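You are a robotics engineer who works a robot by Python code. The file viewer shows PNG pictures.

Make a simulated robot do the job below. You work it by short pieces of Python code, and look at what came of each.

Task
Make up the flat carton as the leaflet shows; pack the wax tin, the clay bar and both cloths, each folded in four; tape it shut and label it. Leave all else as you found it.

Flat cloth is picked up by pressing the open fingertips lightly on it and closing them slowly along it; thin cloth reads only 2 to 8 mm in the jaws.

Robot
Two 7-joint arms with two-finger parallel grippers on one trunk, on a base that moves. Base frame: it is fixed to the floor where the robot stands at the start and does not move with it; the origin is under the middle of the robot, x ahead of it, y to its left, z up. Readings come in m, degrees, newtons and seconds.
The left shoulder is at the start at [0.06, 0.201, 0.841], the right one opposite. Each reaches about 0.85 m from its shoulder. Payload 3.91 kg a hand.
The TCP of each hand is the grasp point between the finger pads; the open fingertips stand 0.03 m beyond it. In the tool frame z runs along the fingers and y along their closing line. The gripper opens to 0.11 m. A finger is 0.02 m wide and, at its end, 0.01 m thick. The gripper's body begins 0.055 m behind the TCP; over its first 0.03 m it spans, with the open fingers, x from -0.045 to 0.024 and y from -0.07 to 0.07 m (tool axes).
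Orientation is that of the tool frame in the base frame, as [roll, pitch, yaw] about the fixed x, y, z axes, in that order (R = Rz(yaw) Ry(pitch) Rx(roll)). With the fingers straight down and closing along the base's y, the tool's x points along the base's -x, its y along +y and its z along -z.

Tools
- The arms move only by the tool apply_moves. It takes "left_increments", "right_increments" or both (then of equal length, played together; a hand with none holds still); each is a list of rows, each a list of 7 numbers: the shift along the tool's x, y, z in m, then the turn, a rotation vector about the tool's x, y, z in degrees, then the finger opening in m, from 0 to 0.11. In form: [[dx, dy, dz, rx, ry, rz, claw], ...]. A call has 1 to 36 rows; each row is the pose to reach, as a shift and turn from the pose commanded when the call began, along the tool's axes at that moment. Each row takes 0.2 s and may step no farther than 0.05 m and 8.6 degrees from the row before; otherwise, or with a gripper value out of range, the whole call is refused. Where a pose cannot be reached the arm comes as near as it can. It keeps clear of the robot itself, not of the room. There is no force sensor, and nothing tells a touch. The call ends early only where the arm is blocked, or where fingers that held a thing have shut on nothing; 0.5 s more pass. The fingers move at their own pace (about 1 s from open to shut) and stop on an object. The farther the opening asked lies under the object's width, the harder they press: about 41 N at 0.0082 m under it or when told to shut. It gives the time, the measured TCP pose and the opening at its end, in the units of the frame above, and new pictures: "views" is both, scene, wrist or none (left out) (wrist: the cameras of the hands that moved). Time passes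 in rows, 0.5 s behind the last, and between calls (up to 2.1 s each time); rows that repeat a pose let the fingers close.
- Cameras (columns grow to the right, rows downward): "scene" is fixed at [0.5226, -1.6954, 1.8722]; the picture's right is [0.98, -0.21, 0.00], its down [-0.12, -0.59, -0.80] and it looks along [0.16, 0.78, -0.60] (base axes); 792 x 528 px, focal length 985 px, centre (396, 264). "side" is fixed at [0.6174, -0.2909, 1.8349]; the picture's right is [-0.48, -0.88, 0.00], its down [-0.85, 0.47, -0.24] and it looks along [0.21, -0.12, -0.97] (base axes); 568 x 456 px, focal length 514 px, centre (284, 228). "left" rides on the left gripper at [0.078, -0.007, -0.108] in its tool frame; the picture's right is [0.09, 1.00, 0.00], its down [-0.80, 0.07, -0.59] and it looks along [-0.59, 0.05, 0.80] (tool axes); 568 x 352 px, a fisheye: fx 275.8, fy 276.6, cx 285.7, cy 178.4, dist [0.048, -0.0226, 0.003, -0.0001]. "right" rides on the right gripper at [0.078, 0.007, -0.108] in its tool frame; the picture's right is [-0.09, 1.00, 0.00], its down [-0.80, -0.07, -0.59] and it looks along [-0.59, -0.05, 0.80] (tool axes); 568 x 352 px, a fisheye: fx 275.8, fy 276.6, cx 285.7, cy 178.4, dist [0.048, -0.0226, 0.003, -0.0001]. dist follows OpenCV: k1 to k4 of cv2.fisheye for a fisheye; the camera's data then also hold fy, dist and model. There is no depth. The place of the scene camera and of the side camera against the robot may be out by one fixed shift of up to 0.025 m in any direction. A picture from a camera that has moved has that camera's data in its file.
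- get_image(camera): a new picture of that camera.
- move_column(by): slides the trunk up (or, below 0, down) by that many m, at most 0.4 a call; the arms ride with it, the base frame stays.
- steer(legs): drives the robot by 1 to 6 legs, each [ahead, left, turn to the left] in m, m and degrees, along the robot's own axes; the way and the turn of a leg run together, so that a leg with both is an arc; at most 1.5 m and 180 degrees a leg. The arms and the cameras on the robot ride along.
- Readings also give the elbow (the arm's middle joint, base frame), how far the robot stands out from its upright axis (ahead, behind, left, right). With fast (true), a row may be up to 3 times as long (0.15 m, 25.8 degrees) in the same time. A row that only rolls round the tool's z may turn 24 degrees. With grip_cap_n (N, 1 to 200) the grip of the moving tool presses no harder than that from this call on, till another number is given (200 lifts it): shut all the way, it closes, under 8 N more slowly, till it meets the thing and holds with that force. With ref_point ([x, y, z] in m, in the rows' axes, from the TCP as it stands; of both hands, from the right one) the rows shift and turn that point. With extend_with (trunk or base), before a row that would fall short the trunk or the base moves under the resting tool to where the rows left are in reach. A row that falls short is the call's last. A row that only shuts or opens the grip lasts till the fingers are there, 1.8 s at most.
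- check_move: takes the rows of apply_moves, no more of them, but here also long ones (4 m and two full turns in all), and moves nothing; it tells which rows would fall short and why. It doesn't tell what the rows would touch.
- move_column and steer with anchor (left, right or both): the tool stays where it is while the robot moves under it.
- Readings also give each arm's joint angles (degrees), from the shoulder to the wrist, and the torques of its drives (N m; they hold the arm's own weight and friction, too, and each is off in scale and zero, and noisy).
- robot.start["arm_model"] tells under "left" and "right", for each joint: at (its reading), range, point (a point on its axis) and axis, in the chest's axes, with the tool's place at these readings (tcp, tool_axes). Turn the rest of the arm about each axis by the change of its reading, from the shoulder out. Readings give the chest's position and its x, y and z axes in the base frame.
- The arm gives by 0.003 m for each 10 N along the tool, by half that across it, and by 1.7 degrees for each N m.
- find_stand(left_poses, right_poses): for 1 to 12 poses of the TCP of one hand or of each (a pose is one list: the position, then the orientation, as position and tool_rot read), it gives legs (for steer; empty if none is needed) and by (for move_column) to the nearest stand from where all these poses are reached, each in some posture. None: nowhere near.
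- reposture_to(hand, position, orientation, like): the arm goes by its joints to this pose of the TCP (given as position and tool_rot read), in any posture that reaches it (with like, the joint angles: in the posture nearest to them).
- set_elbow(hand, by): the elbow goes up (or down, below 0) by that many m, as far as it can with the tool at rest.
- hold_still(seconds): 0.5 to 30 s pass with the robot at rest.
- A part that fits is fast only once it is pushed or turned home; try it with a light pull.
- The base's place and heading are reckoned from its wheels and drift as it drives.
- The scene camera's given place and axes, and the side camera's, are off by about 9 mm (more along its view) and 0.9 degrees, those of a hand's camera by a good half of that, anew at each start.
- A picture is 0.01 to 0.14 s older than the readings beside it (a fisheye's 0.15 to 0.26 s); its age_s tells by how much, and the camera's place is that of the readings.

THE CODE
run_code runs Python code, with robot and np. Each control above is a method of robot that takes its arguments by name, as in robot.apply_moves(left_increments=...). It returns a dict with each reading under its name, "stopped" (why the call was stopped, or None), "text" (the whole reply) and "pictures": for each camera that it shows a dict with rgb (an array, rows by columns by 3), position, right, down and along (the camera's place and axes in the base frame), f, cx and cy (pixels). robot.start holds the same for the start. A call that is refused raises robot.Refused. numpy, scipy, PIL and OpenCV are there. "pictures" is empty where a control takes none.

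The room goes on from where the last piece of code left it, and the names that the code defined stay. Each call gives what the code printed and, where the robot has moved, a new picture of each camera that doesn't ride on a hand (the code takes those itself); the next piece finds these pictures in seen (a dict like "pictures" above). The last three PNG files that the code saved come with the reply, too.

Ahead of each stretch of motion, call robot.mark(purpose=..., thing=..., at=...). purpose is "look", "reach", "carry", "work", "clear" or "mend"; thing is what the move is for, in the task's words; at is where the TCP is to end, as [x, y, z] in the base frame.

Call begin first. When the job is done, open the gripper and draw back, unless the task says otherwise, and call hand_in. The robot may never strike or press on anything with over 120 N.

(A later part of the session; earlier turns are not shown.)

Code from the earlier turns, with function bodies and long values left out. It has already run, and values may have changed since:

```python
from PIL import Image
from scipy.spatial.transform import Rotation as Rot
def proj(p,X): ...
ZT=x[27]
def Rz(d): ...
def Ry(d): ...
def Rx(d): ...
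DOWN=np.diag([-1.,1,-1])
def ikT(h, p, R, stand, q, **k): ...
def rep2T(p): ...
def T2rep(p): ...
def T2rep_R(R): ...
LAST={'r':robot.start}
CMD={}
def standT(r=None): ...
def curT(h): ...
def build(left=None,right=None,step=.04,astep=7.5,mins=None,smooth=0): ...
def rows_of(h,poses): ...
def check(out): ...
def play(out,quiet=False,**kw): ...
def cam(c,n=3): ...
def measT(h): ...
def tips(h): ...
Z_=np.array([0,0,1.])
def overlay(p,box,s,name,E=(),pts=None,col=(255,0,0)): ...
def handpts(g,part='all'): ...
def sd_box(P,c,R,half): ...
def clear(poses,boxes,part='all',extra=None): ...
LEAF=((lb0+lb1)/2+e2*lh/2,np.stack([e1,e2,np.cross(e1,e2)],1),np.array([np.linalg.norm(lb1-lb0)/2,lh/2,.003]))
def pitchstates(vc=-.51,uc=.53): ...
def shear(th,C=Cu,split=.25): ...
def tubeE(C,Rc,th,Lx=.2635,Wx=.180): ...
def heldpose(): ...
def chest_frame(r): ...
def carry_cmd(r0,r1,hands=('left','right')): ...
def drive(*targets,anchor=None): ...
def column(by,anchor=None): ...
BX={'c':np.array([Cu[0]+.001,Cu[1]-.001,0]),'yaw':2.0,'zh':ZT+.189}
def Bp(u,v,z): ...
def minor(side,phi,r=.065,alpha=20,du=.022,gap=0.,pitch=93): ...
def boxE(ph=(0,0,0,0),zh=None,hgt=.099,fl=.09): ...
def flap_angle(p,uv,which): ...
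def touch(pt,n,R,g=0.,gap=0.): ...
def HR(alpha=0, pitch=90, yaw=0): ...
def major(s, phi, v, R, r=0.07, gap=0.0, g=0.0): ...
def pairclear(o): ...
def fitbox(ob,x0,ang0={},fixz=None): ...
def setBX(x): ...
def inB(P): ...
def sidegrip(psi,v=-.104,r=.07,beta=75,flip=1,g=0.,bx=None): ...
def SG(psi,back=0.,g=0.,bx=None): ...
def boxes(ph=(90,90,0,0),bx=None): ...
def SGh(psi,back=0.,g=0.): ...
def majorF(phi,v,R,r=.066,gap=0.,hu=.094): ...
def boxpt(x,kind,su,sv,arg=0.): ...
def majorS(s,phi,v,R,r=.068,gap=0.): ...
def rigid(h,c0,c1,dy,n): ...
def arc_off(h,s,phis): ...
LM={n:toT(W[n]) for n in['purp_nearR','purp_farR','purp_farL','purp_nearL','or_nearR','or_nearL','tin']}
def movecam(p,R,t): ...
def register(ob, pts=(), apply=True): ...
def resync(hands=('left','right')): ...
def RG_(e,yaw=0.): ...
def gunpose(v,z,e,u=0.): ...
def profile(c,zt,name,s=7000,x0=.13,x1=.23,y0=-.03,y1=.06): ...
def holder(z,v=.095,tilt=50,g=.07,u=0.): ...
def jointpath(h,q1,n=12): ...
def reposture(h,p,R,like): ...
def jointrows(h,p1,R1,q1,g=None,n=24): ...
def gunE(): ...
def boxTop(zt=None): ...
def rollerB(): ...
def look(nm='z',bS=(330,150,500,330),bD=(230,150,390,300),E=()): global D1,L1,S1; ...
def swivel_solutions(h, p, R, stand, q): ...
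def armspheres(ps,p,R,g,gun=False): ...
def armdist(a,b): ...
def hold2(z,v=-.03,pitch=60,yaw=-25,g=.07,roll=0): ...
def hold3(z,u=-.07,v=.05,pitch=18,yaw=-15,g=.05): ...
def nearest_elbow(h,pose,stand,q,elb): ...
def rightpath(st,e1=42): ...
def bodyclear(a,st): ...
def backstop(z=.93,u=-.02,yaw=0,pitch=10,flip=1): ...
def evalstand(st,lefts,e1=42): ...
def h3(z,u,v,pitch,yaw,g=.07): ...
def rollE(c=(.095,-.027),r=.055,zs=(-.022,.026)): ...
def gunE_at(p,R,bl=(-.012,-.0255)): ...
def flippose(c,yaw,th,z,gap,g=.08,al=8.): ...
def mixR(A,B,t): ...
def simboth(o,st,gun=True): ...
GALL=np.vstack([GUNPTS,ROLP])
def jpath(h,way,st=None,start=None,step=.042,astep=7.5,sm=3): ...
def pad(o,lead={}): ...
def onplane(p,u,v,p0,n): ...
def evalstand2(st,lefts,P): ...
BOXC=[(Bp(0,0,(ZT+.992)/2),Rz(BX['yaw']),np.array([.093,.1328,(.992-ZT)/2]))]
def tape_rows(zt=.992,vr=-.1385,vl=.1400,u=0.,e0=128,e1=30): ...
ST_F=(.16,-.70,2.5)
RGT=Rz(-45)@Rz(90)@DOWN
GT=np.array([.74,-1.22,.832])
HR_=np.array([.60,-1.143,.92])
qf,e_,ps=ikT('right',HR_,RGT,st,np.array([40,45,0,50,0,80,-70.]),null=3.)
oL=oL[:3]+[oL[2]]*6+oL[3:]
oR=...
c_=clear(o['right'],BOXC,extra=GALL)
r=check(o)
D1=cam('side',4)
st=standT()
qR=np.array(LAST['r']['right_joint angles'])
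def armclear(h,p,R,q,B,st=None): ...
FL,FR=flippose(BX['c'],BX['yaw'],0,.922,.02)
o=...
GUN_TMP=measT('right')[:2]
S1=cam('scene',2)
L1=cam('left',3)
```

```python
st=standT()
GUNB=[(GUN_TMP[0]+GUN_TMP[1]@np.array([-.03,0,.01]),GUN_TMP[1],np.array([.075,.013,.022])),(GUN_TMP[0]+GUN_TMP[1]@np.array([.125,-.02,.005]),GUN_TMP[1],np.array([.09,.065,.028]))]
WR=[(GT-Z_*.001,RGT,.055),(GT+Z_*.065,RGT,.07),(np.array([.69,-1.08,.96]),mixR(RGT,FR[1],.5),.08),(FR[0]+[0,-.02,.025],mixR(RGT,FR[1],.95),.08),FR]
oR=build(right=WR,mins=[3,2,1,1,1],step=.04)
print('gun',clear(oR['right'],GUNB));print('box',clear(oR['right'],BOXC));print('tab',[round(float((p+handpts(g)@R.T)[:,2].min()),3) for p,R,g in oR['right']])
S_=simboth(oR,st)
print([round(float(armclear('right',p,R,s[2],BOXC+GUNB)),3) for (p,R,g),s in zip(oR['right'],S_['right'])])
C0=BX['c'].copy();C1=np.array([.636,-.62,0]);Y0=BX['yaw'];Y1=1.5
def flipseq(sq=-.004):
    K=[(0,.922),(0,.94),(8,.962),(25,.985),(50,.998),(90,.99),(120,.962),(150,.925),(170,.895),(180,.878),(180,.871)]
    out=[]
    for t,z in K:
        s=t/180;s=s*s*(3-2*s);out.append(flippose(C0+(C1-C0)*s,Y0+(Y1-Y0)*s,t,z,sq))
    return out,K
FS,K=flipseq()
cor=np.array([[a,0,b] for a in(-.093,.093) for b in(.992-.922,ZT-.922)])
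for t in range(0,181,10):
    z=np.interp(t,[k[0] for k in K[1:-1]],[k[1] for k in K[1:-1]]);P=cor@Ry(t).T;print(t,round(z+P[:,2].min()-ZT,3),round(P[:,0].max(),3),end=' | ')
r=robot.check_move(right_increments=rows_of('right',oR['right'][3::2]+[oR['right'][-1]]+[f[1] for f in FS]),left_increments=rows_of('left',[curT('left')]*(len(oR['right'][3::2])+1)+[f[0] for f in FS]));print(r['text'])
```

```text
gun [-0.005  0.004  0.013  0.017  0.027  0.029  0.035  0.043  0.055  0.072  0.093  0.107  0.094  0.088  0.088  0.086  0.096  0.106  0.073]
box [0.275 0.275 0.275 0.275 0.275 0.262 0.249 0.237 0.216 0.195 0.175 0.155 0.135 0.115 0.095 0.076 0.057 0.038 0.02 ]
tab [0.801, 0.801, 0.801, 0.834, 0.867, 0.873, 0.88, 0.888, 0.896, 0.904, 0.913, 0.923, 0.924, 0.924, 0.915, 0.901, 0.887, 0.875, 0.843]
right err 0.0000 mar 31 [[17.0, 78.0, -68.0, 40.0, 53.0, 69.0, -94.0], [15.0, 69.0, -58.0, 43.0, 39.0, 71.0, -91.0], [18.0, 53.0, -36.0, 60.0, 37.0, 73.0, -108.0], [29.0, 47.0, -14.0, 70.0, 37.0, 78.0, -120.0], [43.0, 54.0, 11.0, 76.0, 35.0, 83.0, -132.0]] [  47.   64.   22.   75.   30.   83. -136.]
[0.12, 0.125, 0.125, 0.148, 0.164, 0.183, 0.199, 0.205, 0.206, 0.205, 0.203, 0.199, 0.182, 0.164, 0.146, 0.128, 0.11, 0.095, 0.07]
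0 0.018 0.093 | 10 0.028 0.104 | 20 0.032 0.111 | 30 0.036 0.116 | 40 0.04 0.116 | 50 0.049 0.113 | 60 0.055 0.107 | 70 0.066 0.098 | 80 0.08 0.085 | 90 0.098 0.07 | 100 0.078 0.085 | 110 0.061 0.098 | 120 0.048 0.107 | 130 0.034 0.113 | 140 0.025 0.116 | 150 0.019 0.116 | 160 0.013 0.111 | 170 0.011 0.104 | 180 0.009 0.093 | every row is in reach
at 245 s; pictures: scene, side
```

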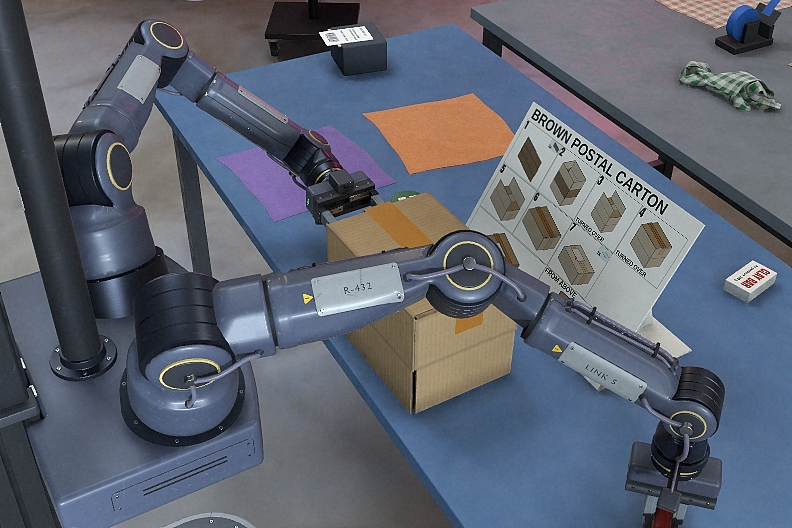

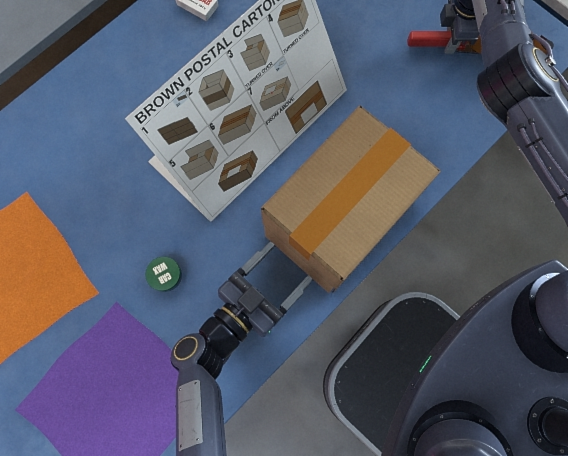

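```python
robot.mark(purpose='clear',thing='tape gun',at=list(T2rep(GT+Z_*.065)))
play(build(right=WR[:2],mins=[1,2],step=.04),quiet=True)
SQ=-.0055
F0=flippose(C0,Y0,0,.922,SQ);F0a=flippose(C0,Y0,0,.922,.004)
robot.mark(purpose='reach',thing='carton (to turn it over)',at=list(T2rep(F0[1][0])))
o=build(left=[None,None,None,F0a[0],F0[0]],right=WR[2:]+[F0a[1],F0[1]],step=[.04,.04,.03,.009,.004])
play(o)
D1=cam('side',4);R1=cam('right',2)
overlay(D1,(200,30,500,330),3.2,'z2.png',boxTop(),pts=np.vstack([tips('left'),tips('right')]));overlay(R1,(100,0,470,230),3,'z.png',boxTop(.988))
```

```text
t 250.6 stopped None stand [ 0.161 -0.7    1.963  1.115]
  left [ 0.6296 -0.5832  0.9273] dev [-0.0013  0.0071  0.0011] 0.2 g 0.0798 q [  48   71   42   92   21   53 -128] tq [-10.62, -9.81, 6.23, 2.17, 0.59, 0.02, 0.09]
  right [ 0.644  -0.9122  0.9267] dev [-0.0012 -0.0055  0.0005] 0.4 g 0.0798 q [  24   61  -15   79   57   95 -153] tq [-10.54, -14.07, 5.2, -1.08, 0.54, 1.48, 0.02]
at 251 s; pictures: scene, side, z2.png, z.png
```

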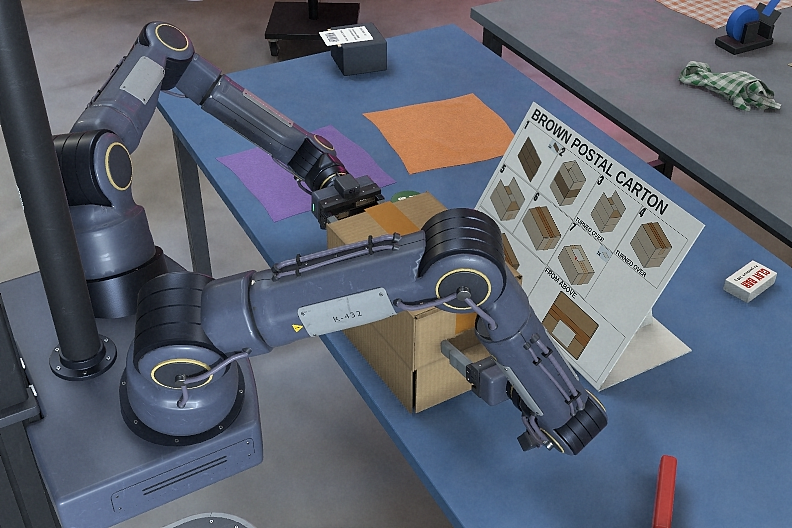

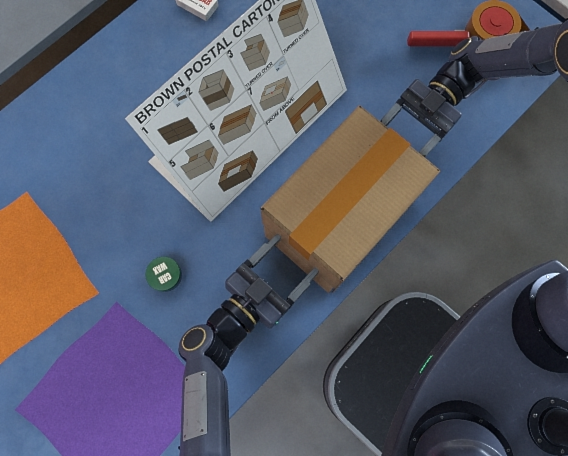

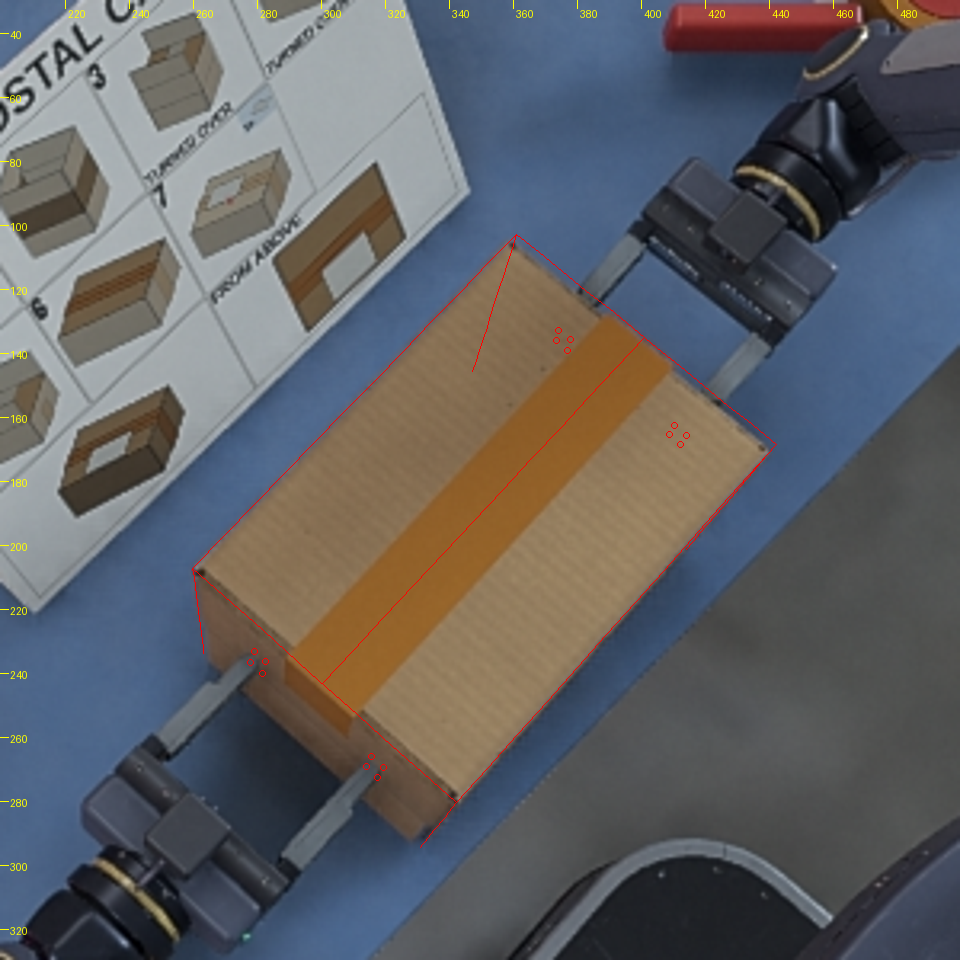

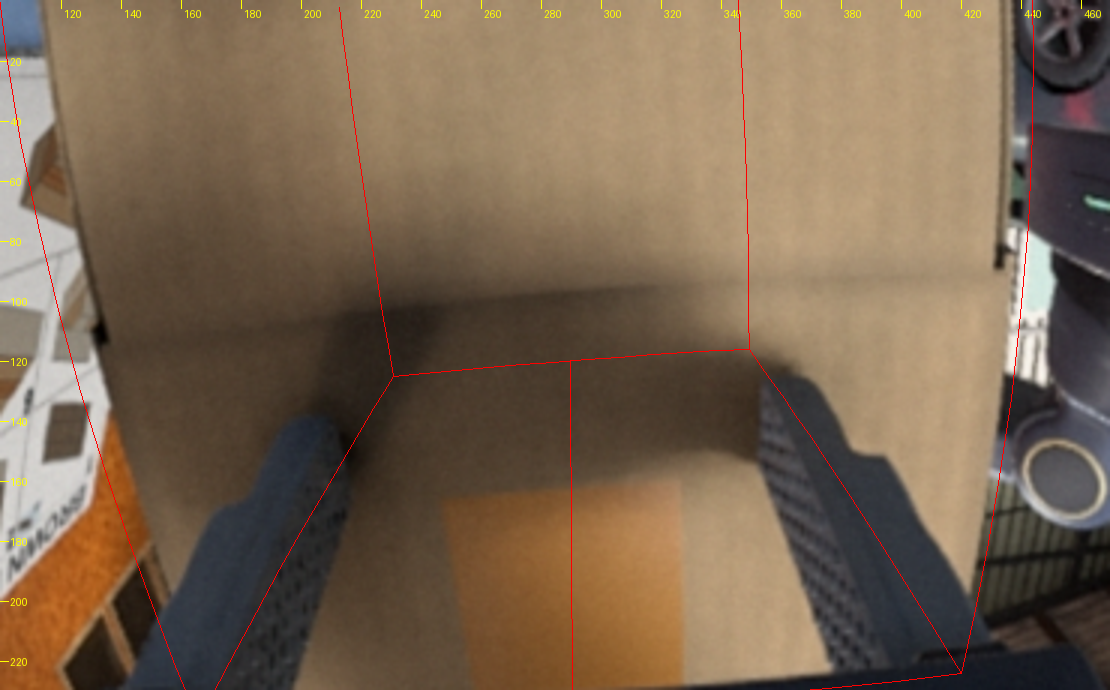

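```python
TH=[0,0,2,6,12]+list(np.linspace(19,168,22))+[174,178,180,180,180]
ZZ=[.929,.941,.953,.964,.974]+list(np.interp(np.linspace(19,168,22),[12,25,50,90,120,150,168],[.974,.987,.998,.992,.966,.932,.906]))+[.895,.886,.879,.874,.870]
rows=[]
for t,z in zip(TH,ZZ):
    s=t/180;s=s*s*(3-2*s);rows.append(flippose(C0+(C1-C0)*s,Y0+(Y1-Y0)*s,t,z,SQ))
o={'left':[r_[0] for r_ in rows],'right':[r_[1] for r_ in rows]}
r=check(o);assert 'every row' in r['text']
robot.mark(purpose='work',thing='carton (turn it over)',at=list(T2rep(rows[-1][1][0])))
play(o)
BX['c']=C1.copy();BX['yaw']=Y1;BX['zh']=ZT+.104
S1=cam('scene',4);D1=cam('side',4)
overlay(D1,(150,100,450,380),3.2,'z2.png',boxE());overlay(S1,(240,110,560,400),3.2,'z.png',boxE())
```

```text
32 rows: right hand would fall short: row 30, 31, 32 (row 30: joint 2, 7 at its end (1 is at the shoulder); short by 0.003 m and 86.0 degrees; another posture of the arm reaches the last pose; with extend_with the robot looks for a place from which the rows are in reach)
Traceback (most recent call last):
  File "code130", line 7, in <module>
    r=check(o);assert 'every row' in r['text']
                      ^^^^^^^^^^^^^^^^^^^^^^^^
AssertionError
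at 251 s; pictures: scene, side
```

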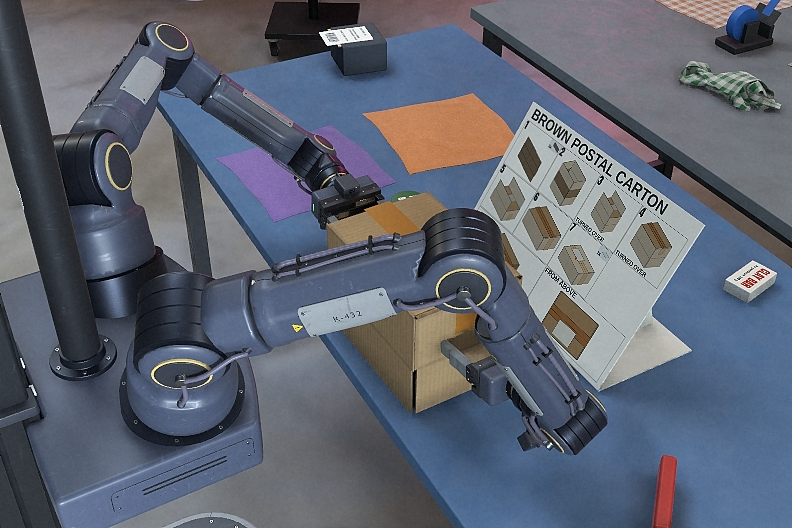

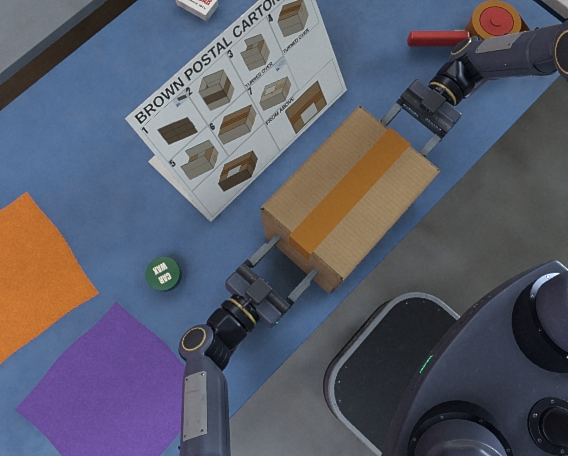

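```python
def rows_of(h,poses):
    p0,R0,_=CMD[h];rows=[];prev=np.zeros(3)
    for p,R,g in poses:
        w=np.degrees(Rot.from_matrix(R0.T@T2rep_R(R)).as_rotvec());a=np.linalg.norm(w)
        if a>90:
            w2=w*(a-360)/a
            if np.linalg.norm(w2-prev)<np.linalg.norm(w-prev): w=w2
        prev=w
        rows.append([float(x) for x in list(R0.T@(T2rep(p)-p0))+list(w)+[min(.11,max(0,g))]])
    return rows
print(np.round(rows_of('right',o['right'])[-5:],3))
r=check(o);assert 'every row' in r['text']
robot.mark(purpose='work',thing='carton (turn it over)',at=list(T2rep(rows[-1][1][0])))
play(o)
BX['c']=C1.copy();BX['yaw']=Y1;BX['zh']=ZT+.104
S1=cam('scene',4);D1=cam('side',4)
overlay(D1,(150,100,450,380),3.2,'z2.png',boxE());overlay(S1,(240,110,560,400),3.2,'z.png',boxE())
```

```text
[[  0.009  -0.      0.131   0.021  -2.918 174.186   0.08 ]
 [  0.018  -0.001   0.132   0.022  -2.126 178.16    0.08 ]
 [  0.025  -0.001   0.133  -0.     -1.712 180.145   0.08 ]
 [  0.03   -0.001   0.134  -0.     -1.712 180.145   0.08 ]
 [  0.034  -0.001   0.134  -0.     -1.712 180.145   0.08 ]]
32 rows: every row is in reach
t 257.5 stopped None stand [ 0.161 -0.7    1.963  1.114]
  left [ 0.6308 -0.4537  0.8749] dev [-0.0011  0.0079  0.0007] 0.4 g 0.0798 q [35 68  2 73 45 86 32] tq [-11.05, -12.78, 5.59, 1.11, 0.73, 1.19, 0.0]
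  right [ 0.639  -0.7832  0.876 ] dev [-0.0011 -0.0049  0.0018] 0.2 g 0.0798 q [  4  73 -27  87  79  91  16] tq [-10.5, -12.69, 4.66, -1.84, 0.31, 0.72, 0.01]
at 257 s; pictures: scene, side, z2.png, z.png
```

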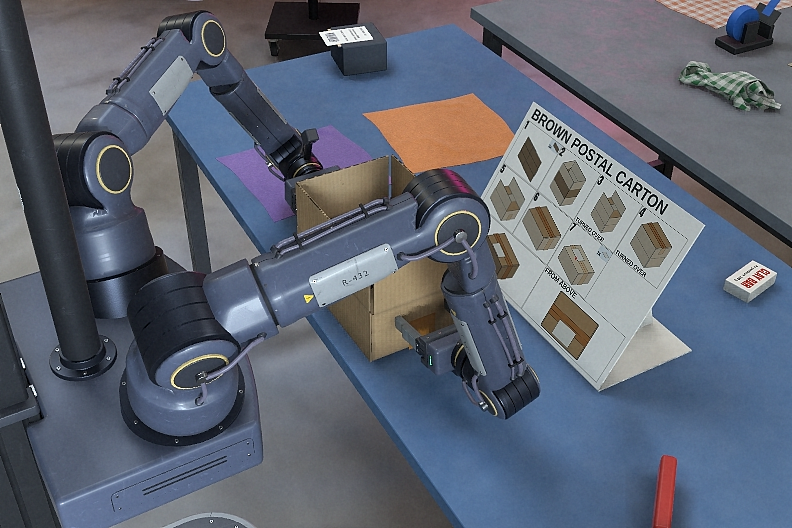

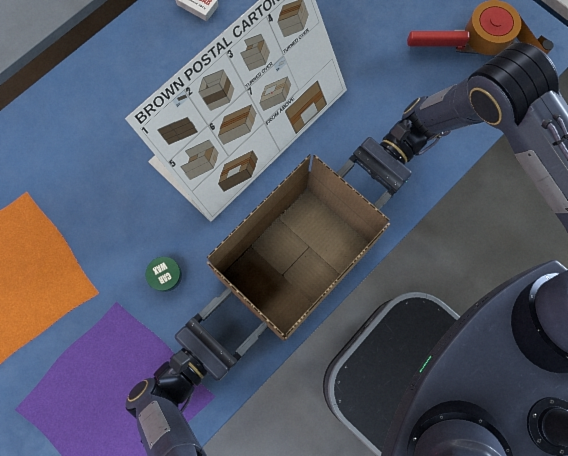

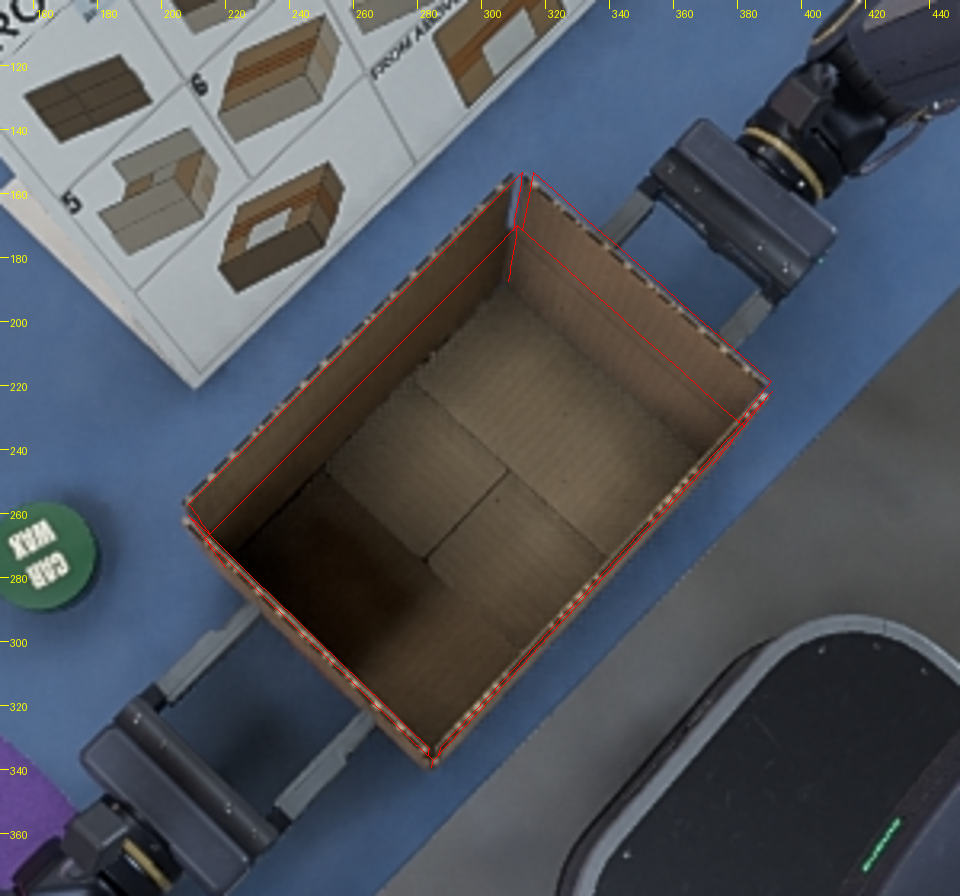

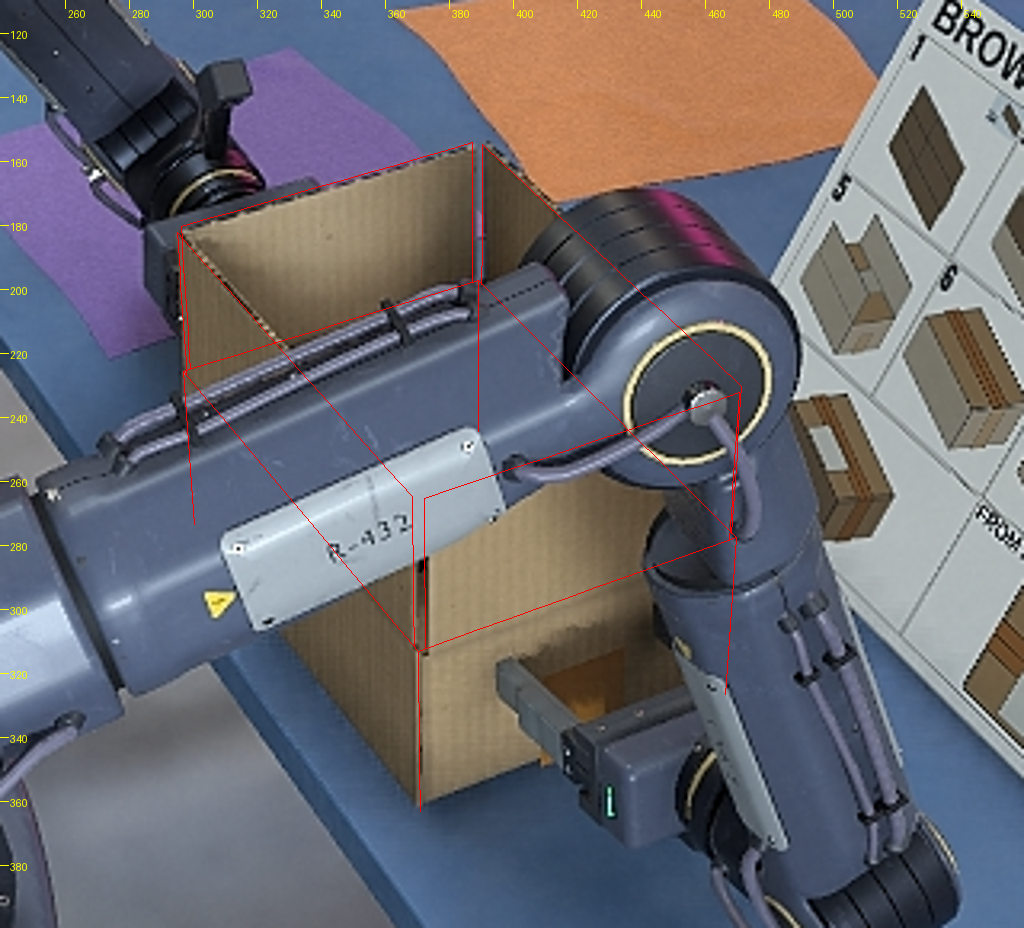

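```python
def DN(camdir,pitch=0.):
    "fingers down, camera toward camdir (deg from +u); pitch>0 leans the wrist toward the camera's side"
    return Rz(camdir)@Ry(pitch)@Rz(180)@DOWN
print(DN(180).round(2),DN(0,20)[:,2].round(2))
def openbox(ph=(0,0,0,0)):
    Y=Rz(BX['yaw']);zh=BX['zh'];B=[]
    for k,(ax,s) in enumerate([(1,1),(1,-1),(0,-1),(0,1)]):
        h_=(.0915,.1315)[ax];w=(.133,.093)[ax];c=np.zeros(3);c[ax]=s*h_;hs=np.array([.0015,.0015,(zh-ZT)/2]);hs[1-ax]=w
        B.append((BX['c']+Y@c+Z_*(ZT+zh)/2,Y,hs.copy()))
        Rf=Y@(Rx(s*ph[k]) if ax==1 else Ry(-s*ph[k]));hs[2]=.045;hs[1-ax]=w-.005
        B.append((BX['c']+Y@c+Z_*zh+Rf[:,2]*.045,Rf,hs.copy()))
    return B
OB=openbox();LF=LEAF if isinstance(LEAF,list) else [LEAF]
st=standT();TIN=np.array([.804,-.409,0])
E0=flippose(C1,Y1,180,.872,.015);E1=flippose(C1,Y1,180,.91,.05)
RT_=DN(182)
WL=[E0[0],E1[0],(np.array([.74,-.36,.955]),mixR(E1[0][1],RT_,.6),.085),(TIN+[0,0,.925],RT_,.09)]
PARKR=(np.array([st[0]+.34,st[1]-.30,1.12]),DN(150),.08)
WR=[E0[1],E1[1],(np.array([.58,-.92,1.02]),mixR(E1[1][1],PARKR[1],.5),.08),PARKR]
o=build(left=WL,right=WR,step=[.012,.03,.04,.04],smooth=1);S_=simboth(o,st,False)
print(clear(o['left'],OB+LF),clear(o['right'],OB+LF+GUNB));check(o)
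```

```text
[[-1.  0.  0.]
 [ 0.  1.  0.]
 [ 0.  0. -1.]] [-0.34  0.   -0.94]
left err 0.0001 mar 12 [[37.0, 69.0, 4.0, 72.0, 43.0, 86.0, 33.0], [39.0, 65.0, 11.0, 60.0, 29.0, 94.0, 38.0], [28.0, 68.0, 12.0, 38.0, 8.0, 102.0, 28.0], [16.0, 68.0, 6.0, 32.0, -7.0, 95.0, 10.0], [5.0, 64.0, -2.0, 46.0, -20.0, 69.0, 2.0]] [  5.  64.  -2.  46. -20.  69.   2.]
right err 0.0000 mar 27 [[8.0, 72.0, -22.0, 85.0, 75.0, 88.0, 18.0], [18.0, 56.0, -11.0, 89.0, 54.0, 81.0, 25.0], [15.0, 39.0, -9.0, 95.0, 33.0, 75.0, 27.0], [7.0, 20.0, -11.0, 102.0, 9.0, 71.0, 29.0], [-3.0, -4.0, -9.0, 113.0, -22.0, 70.0, 33.0]] [ -3.  -4.  -9. 113. -22.  70.  33.]
arms [0.265, 0.273, 0.273, 0.273, 0.273, 0.273, 0.273, 0.273, 0.273, 0.273, 0.273, 0.273, 0.273, 0.273, 0.273, 0.273, 0.273, 0.273, 0.273, 0.273, 0.273]
[0.005 0.017 0.032 0.045 0.05  0.05  0.051 0.052 0.053 0.055 0.058 0.062 0.067 0.071 0.069 0.067 0.066 0.065 0.064 0.059 0.056] [0.005 0.017 0.032 0.047 0.056 0.062 0.068 0.075 0.081 0.088 0.095 0.102 0.109 0.119 0.13  0.143 0.157 0.172 0.187 0.204 0.222]
21 rows: every row is in reach
at 257 s; pictures: scene, side
```

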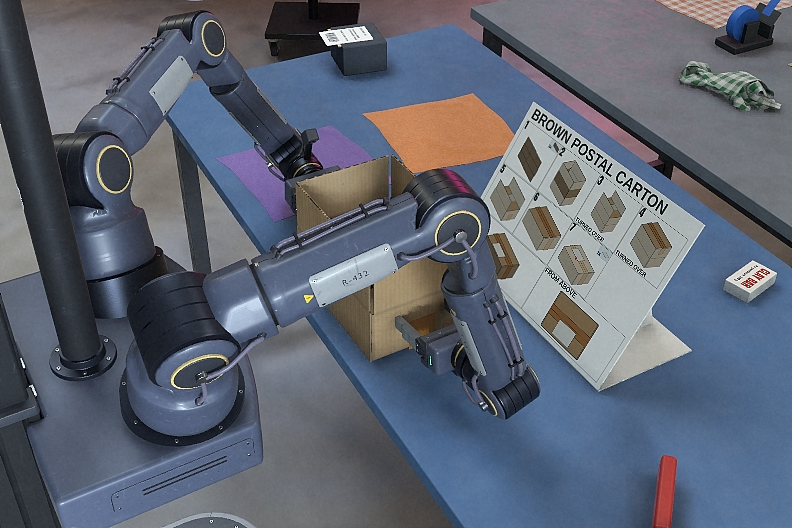

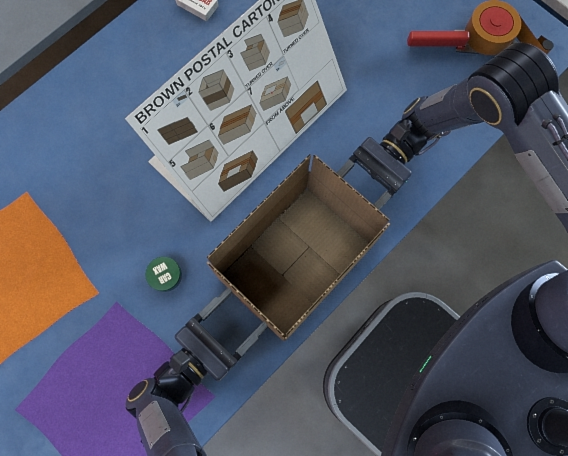

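```python
robot.mark(purpose='reach',thing='wax tin',at=list(T2rep(TIN+[0,0,.833])))
play(o)
L1=cam('left',3);D1=cam('side',4)
circ=lambda c,r,z:[(np.array([c[0]+r*np.cos(a),c[1]+r*np.sin(a),z]),np.array([c[0]+r*np.cos(a+.4),c[1]+r*np.sin(a+.4),z])) for a in np.arange(0,6.3,.4)]
overlay(L1,(0,0,568,260),2.2,'z.png',circ(TIN,.034,.825)+boxE(),pts=[LM[k] for k in LM]);overlay(D1,(170,120,420,360),4,'z2.png',boxE())
```

```text
t 262.2 stopped None stand [ 0.161 -0.7    1.963  1.114]
  left [ 0.8031 -0.4077  0.9263] dev [-0.0009  0.0013  0.0013] 0.3 g 0.0889 q [  0  65 -13  46  -9  68  -3] tq [-7.22, -18.13, 0.16, -6.26, 0.04, -0.09, 0.13]
  right [ 0.4996 -0.9993  1.1206] dev [-0.0014  0.0007  0.0006] 0.4 g 0.0798 q [-67 -14 -64 114 -33  76  46] tq [-0.93, 5.14, 2.85, -6.34, 0.03, 0.15, -0.03]
at 262 s; pictures: scene, side, z.png, z2.png
```

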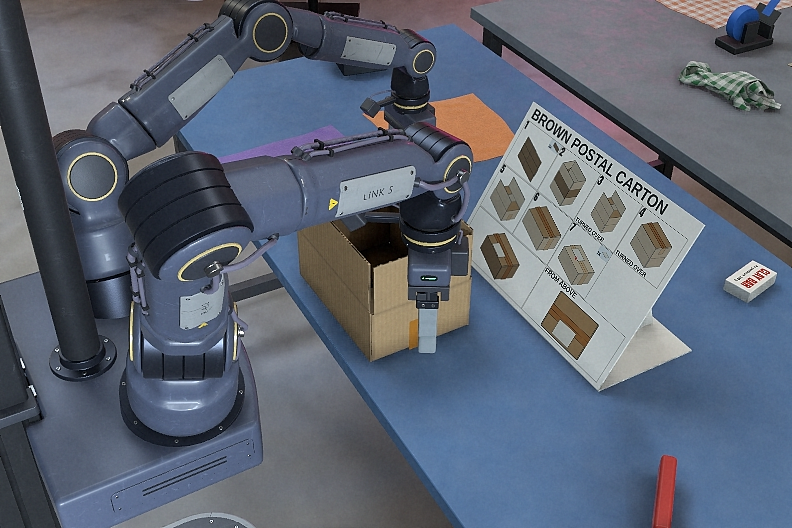

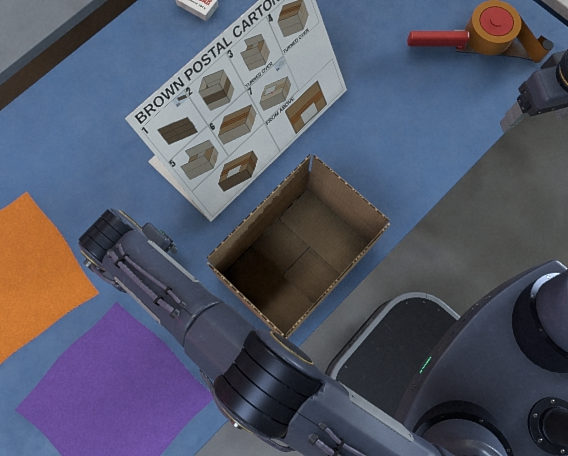

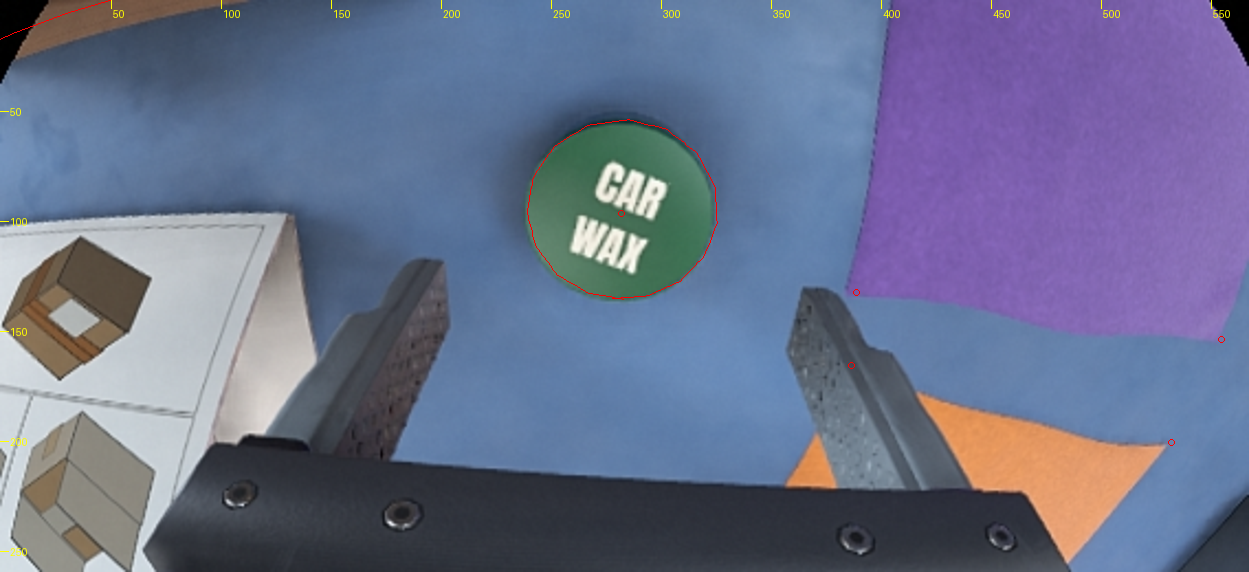

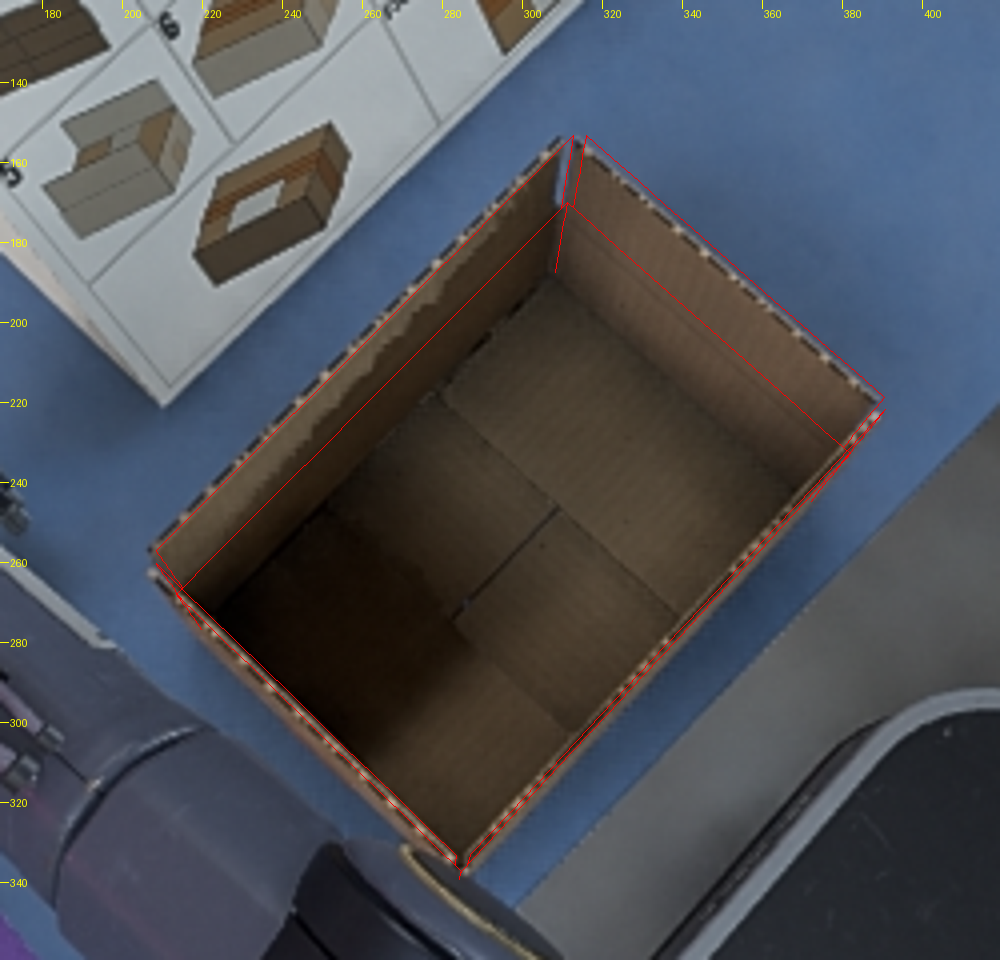

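```python
BX['c']=np.array([.6365,-.6185,0]);OB=openbox()
RB=DN(180+BX['yaw']);PT=Bp(.033,-.052,0)
o1=build(left=[(TIN+[.0005,0,.86],RT_,.088),(TIN+[.0005,0,.8325],RT_,.086)],step=[.035,.015])
print(clear(o1['left'],OB+LF))
play(o1,quiet=True)
play(build(left=[(None,None,0.)]),grip_cap_n=20)
W=[(TIN+[-.005,0,.97],RT_,0),(TIN+[-.03,-.05,1.055],RT_,0),(PT+[0,.03,1.055],RB,0),(PT+[0,0,1.0],RB,0),(PT+[0,0,.86],RB,0),(PT+[0,0,.8385],RB,0)]
o=build(left=W,step=[.045,.045,.045,.035,.035,.008],smooth=1)
TINP=np.array([[.034*np.cos(a),.034*np.sin(a),z] for a in np.arange(0,6.28,.4) for z in(.008,.034)])
print(clear([(p,R,.068) for p,R,g in o['left']],OB+LF),clear(o['left'],OB+LF,extra=TINP))
S_=simboth(o,standT());print([round(float(armclear('left',p,R,s[2],OB+LF)),3) for (p,R,g),s in zip(o['left'],S_['left'])]);check(o)
```

```text
[0.049 0.049 0.049 0.049]
t 265.2 stopped None stand [ 0.161 -0.7    1.963  1.115]
  left [ 0.8033 -0.4085  0.8339] dev [-0.0012  0.0005  0.0014] 0.1 g 0.0668 q [  4  74 -13  44  -9  60  -3] tq [-6.93, -17.38, -0.12, -5.68, -0.12, -0.14, 0.11]
  right [ 0.4994 -0.9998  1.1206] dev [-0.0016  0.0003  0.0006] 0.3 g 0.0798 q [-68 -14 -64 113 -33  76  46] tq [-1.19, 5.31, 3.0, -6.16, 0.01, 0.01, -0.02]
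[0.049 0.049 0.053 0.058 0.058 0.048 0.044 0.036 0.032 0.032 0.04  0.048 0.047 0.032 0.028 0.008 0.008 0.008 0.008 0.008 0.008] [0.073 0.072 0.071 0.07  0.056 0.039 0.028 0.028 0.028 0.028 0.028 0.027 0.023 0.023 0.023 0.023 0.023 0.023 0.023 0.023 0.023]
left err 0.0000 mar 40 [[3.0, 70.0, -13.0, 46.0, -9.0, 62.0, -3.0], [-7.0, 54.0, -14.0, 52.0, -9.0, 75.0, 1.0], [-28.0, 44.0, -15.0, 76.0, -10.0, 67.0, 21.0], [-31.0, 57.0, -14.0, 82.0, -9.0, 50.0, 29.0], [-27.0, 68.0, -13.0, 81.0, -10.0, 40.0, 29.0]] [-27.  68. -13.  81. -10.  40.  29.]
[0.072, 0.097, 0.124, 0.15, 0.171, 0.191, 0.207, 0.21, 0.209, 0.209, 0.211, 0.207, 0.188, 0.16, 0.128, 0.095, 0.063, 0.039, 0.028, 0.023, 0.018]
21 rows: every row is in reach
at 265 s; pictures: scene, side
```

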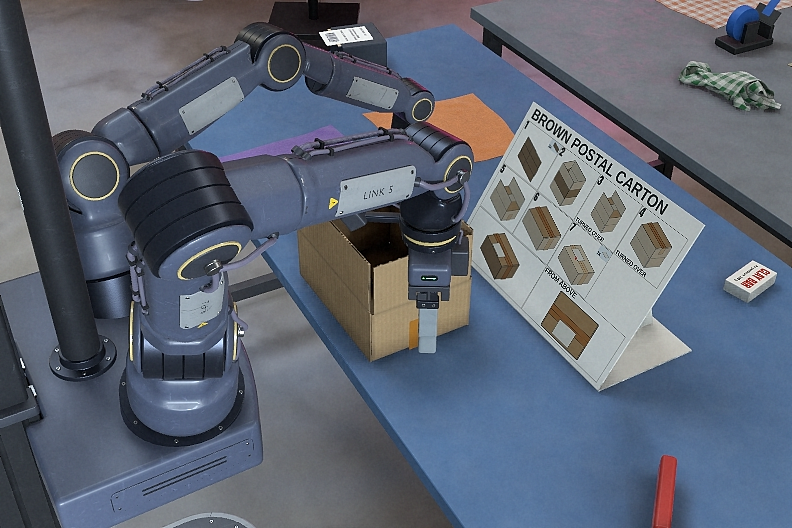

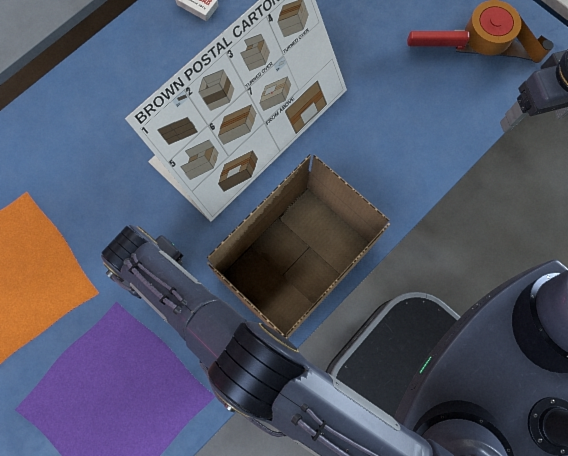

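```python
robot.mark(purpose='carry',thing='wax tin',at=list(T2rep(W[-1][0])))
play(o)
L1=cam('left',2);D1=cam('side',3)
Image.fromarray(L1['rgb']).resize((1136,704),Image.BICUBIC).save('z.png');overlay(D1,(170,120,420,360),4,'z2.png',boxE())
```

```text
t 269.7 stopped None stand [ 0.161 -0.7    1.963  1.115]
  left [ 0.6693 -0.67    0.8412] dev [-0.0015 -0.0004  0.0027] 0.0 g 0.0668 q [-28  68 -14  81  -9  40  29] tq [-5.51, -14.37, 0.16, -4.86, -0.05, -0.31, 0.1]
  right [ 0.4992 -1.0004  1.1206] dev [-0.0018 -0.0004  0.0006] 0.3 g 0.0798 q [-68 -14 -64 113 -33  76  46] tq [-1.26, 5.16, 2.93, -6.06, 0.04, -0.04, -0.03]
at 270 s; pictures: scene, side, z.png, z2.png
```

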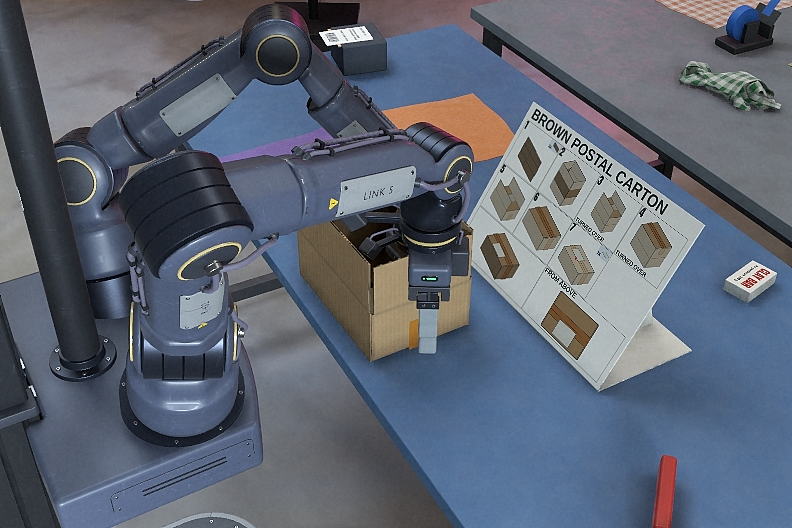

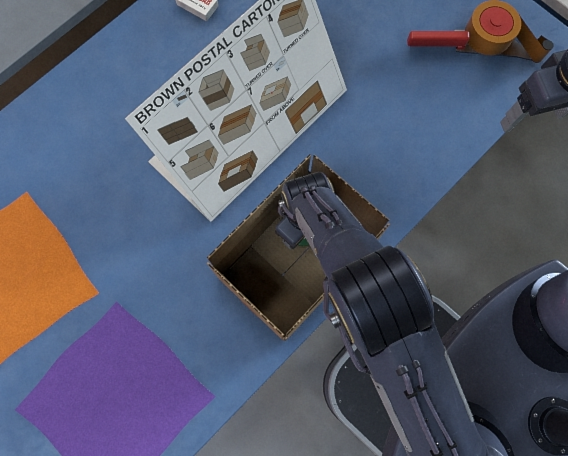

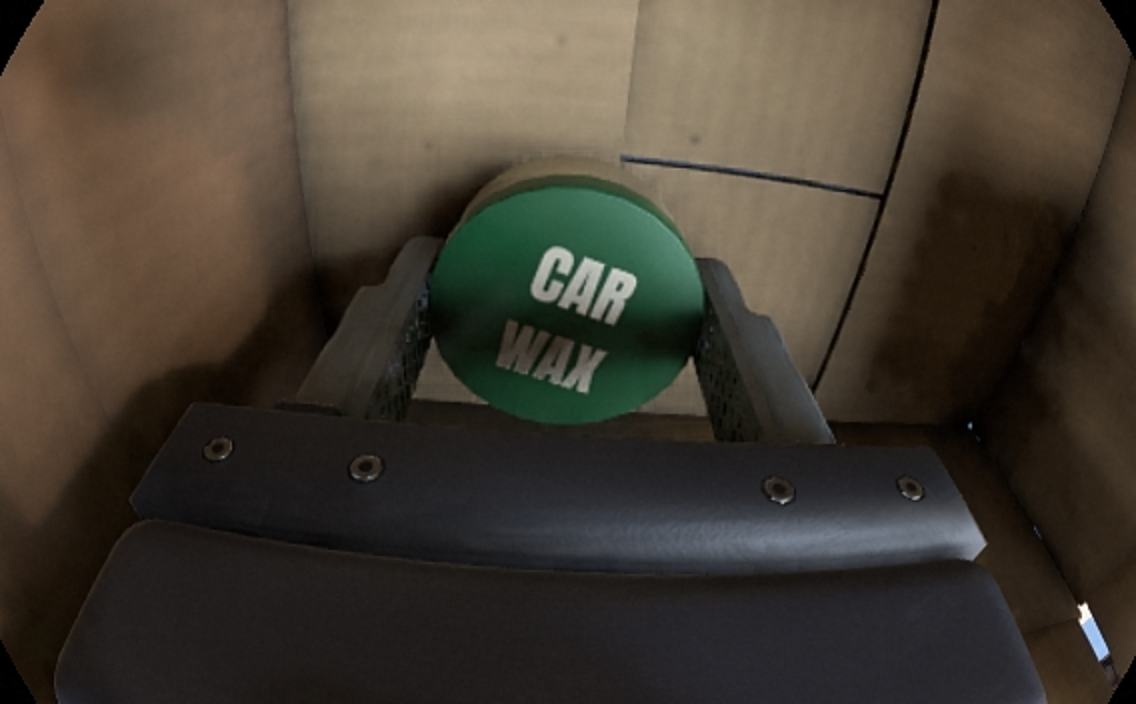

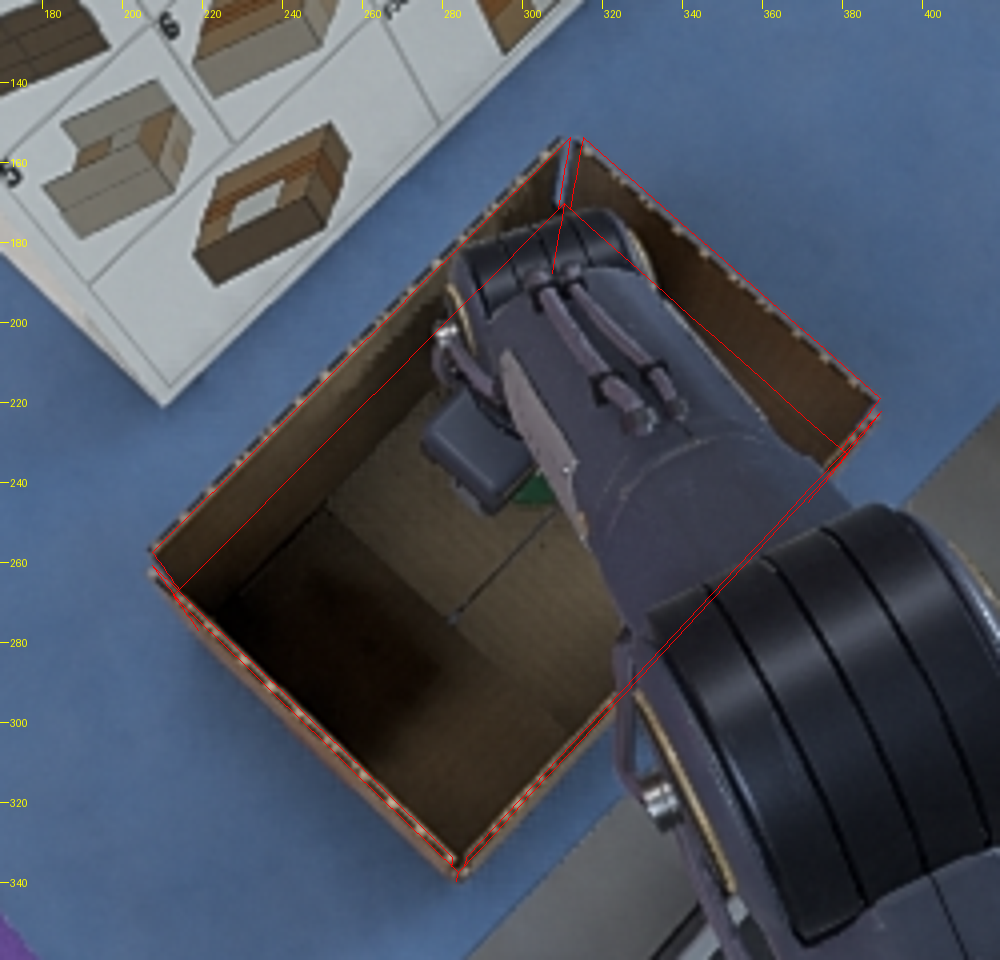

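```python
robot.mark(purpose='clear',thing='wax tin',at=list(T2rep(PT+[0,0,1.04])))
play(build(left=[(None,None,.08)]),quiet=True)
st=standT();ST_C=(.55,-1.10,1.)
relL=np.array([.59,.20,0]);RC_=DN(125)
W=[(PT+[0,0,.87],RB,.08),(PT+[0,0,1.03],RB,.08),(np.array([st[0],st[1],1.135])+Rz(st[2])@relL,RC_,.11)]
o=build(left=W,step=[.02,.04,.04],smooth=0);print(clear(o['left'],OB+LF));r=check(o);assert 'every row' in r['text']
play(o)
R1=cam('right',3);D1=cam('side',3)
legs=[(np.array([.535,-1.44,0]),np.array([.535,-1.44,.77])),(np.array([.575,-1.40,0]),np.array([.575,-1.40,.77]))]
overlay(R1,(0,0,568,352),2.2,'z.png',legs+[(np.array([.515,-1.46,ZT]),np.array([.515,-.6,ZT])),(np.array([.515,-1.46,ZT]),np.array([1.33,-1.46,ZT]))]);overlay(D1,(170,120,420,360),4,'z2.png',boxE())
```

```text
[0.008 0.008 0.008 0.014 0.022 0.029 0.037 0.036 0.046 0.06  0.073 0.09  0.102 0.113]
14 rows: every row is in reach
t 274.0 stopped None stand [ 0.161 -0.7    1.963  1.114]
  left [ 0.7422 -0.4791  1.1358] dev [-0.0016  0.0008  0.0008] 0.2 g 0.1097 q [-10  42  -3  55 -18  86 -48] tq [-6.58, -14.56, 0.6, -6.25, -0.16, -0.19, 0.15]
  right [ 0.4993 -0.9995  1.1207] dev [-0.0017  0.0005  0.0007] 0.3 g 0.0798 q [-68 -14 -64 113 -33  76  46] tq [-1.18, 4.89, 3.12, -6.0, 0.01, 0.08, -0.01]
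at 274 s; pictures: scene, side, z.png, z2.png
```

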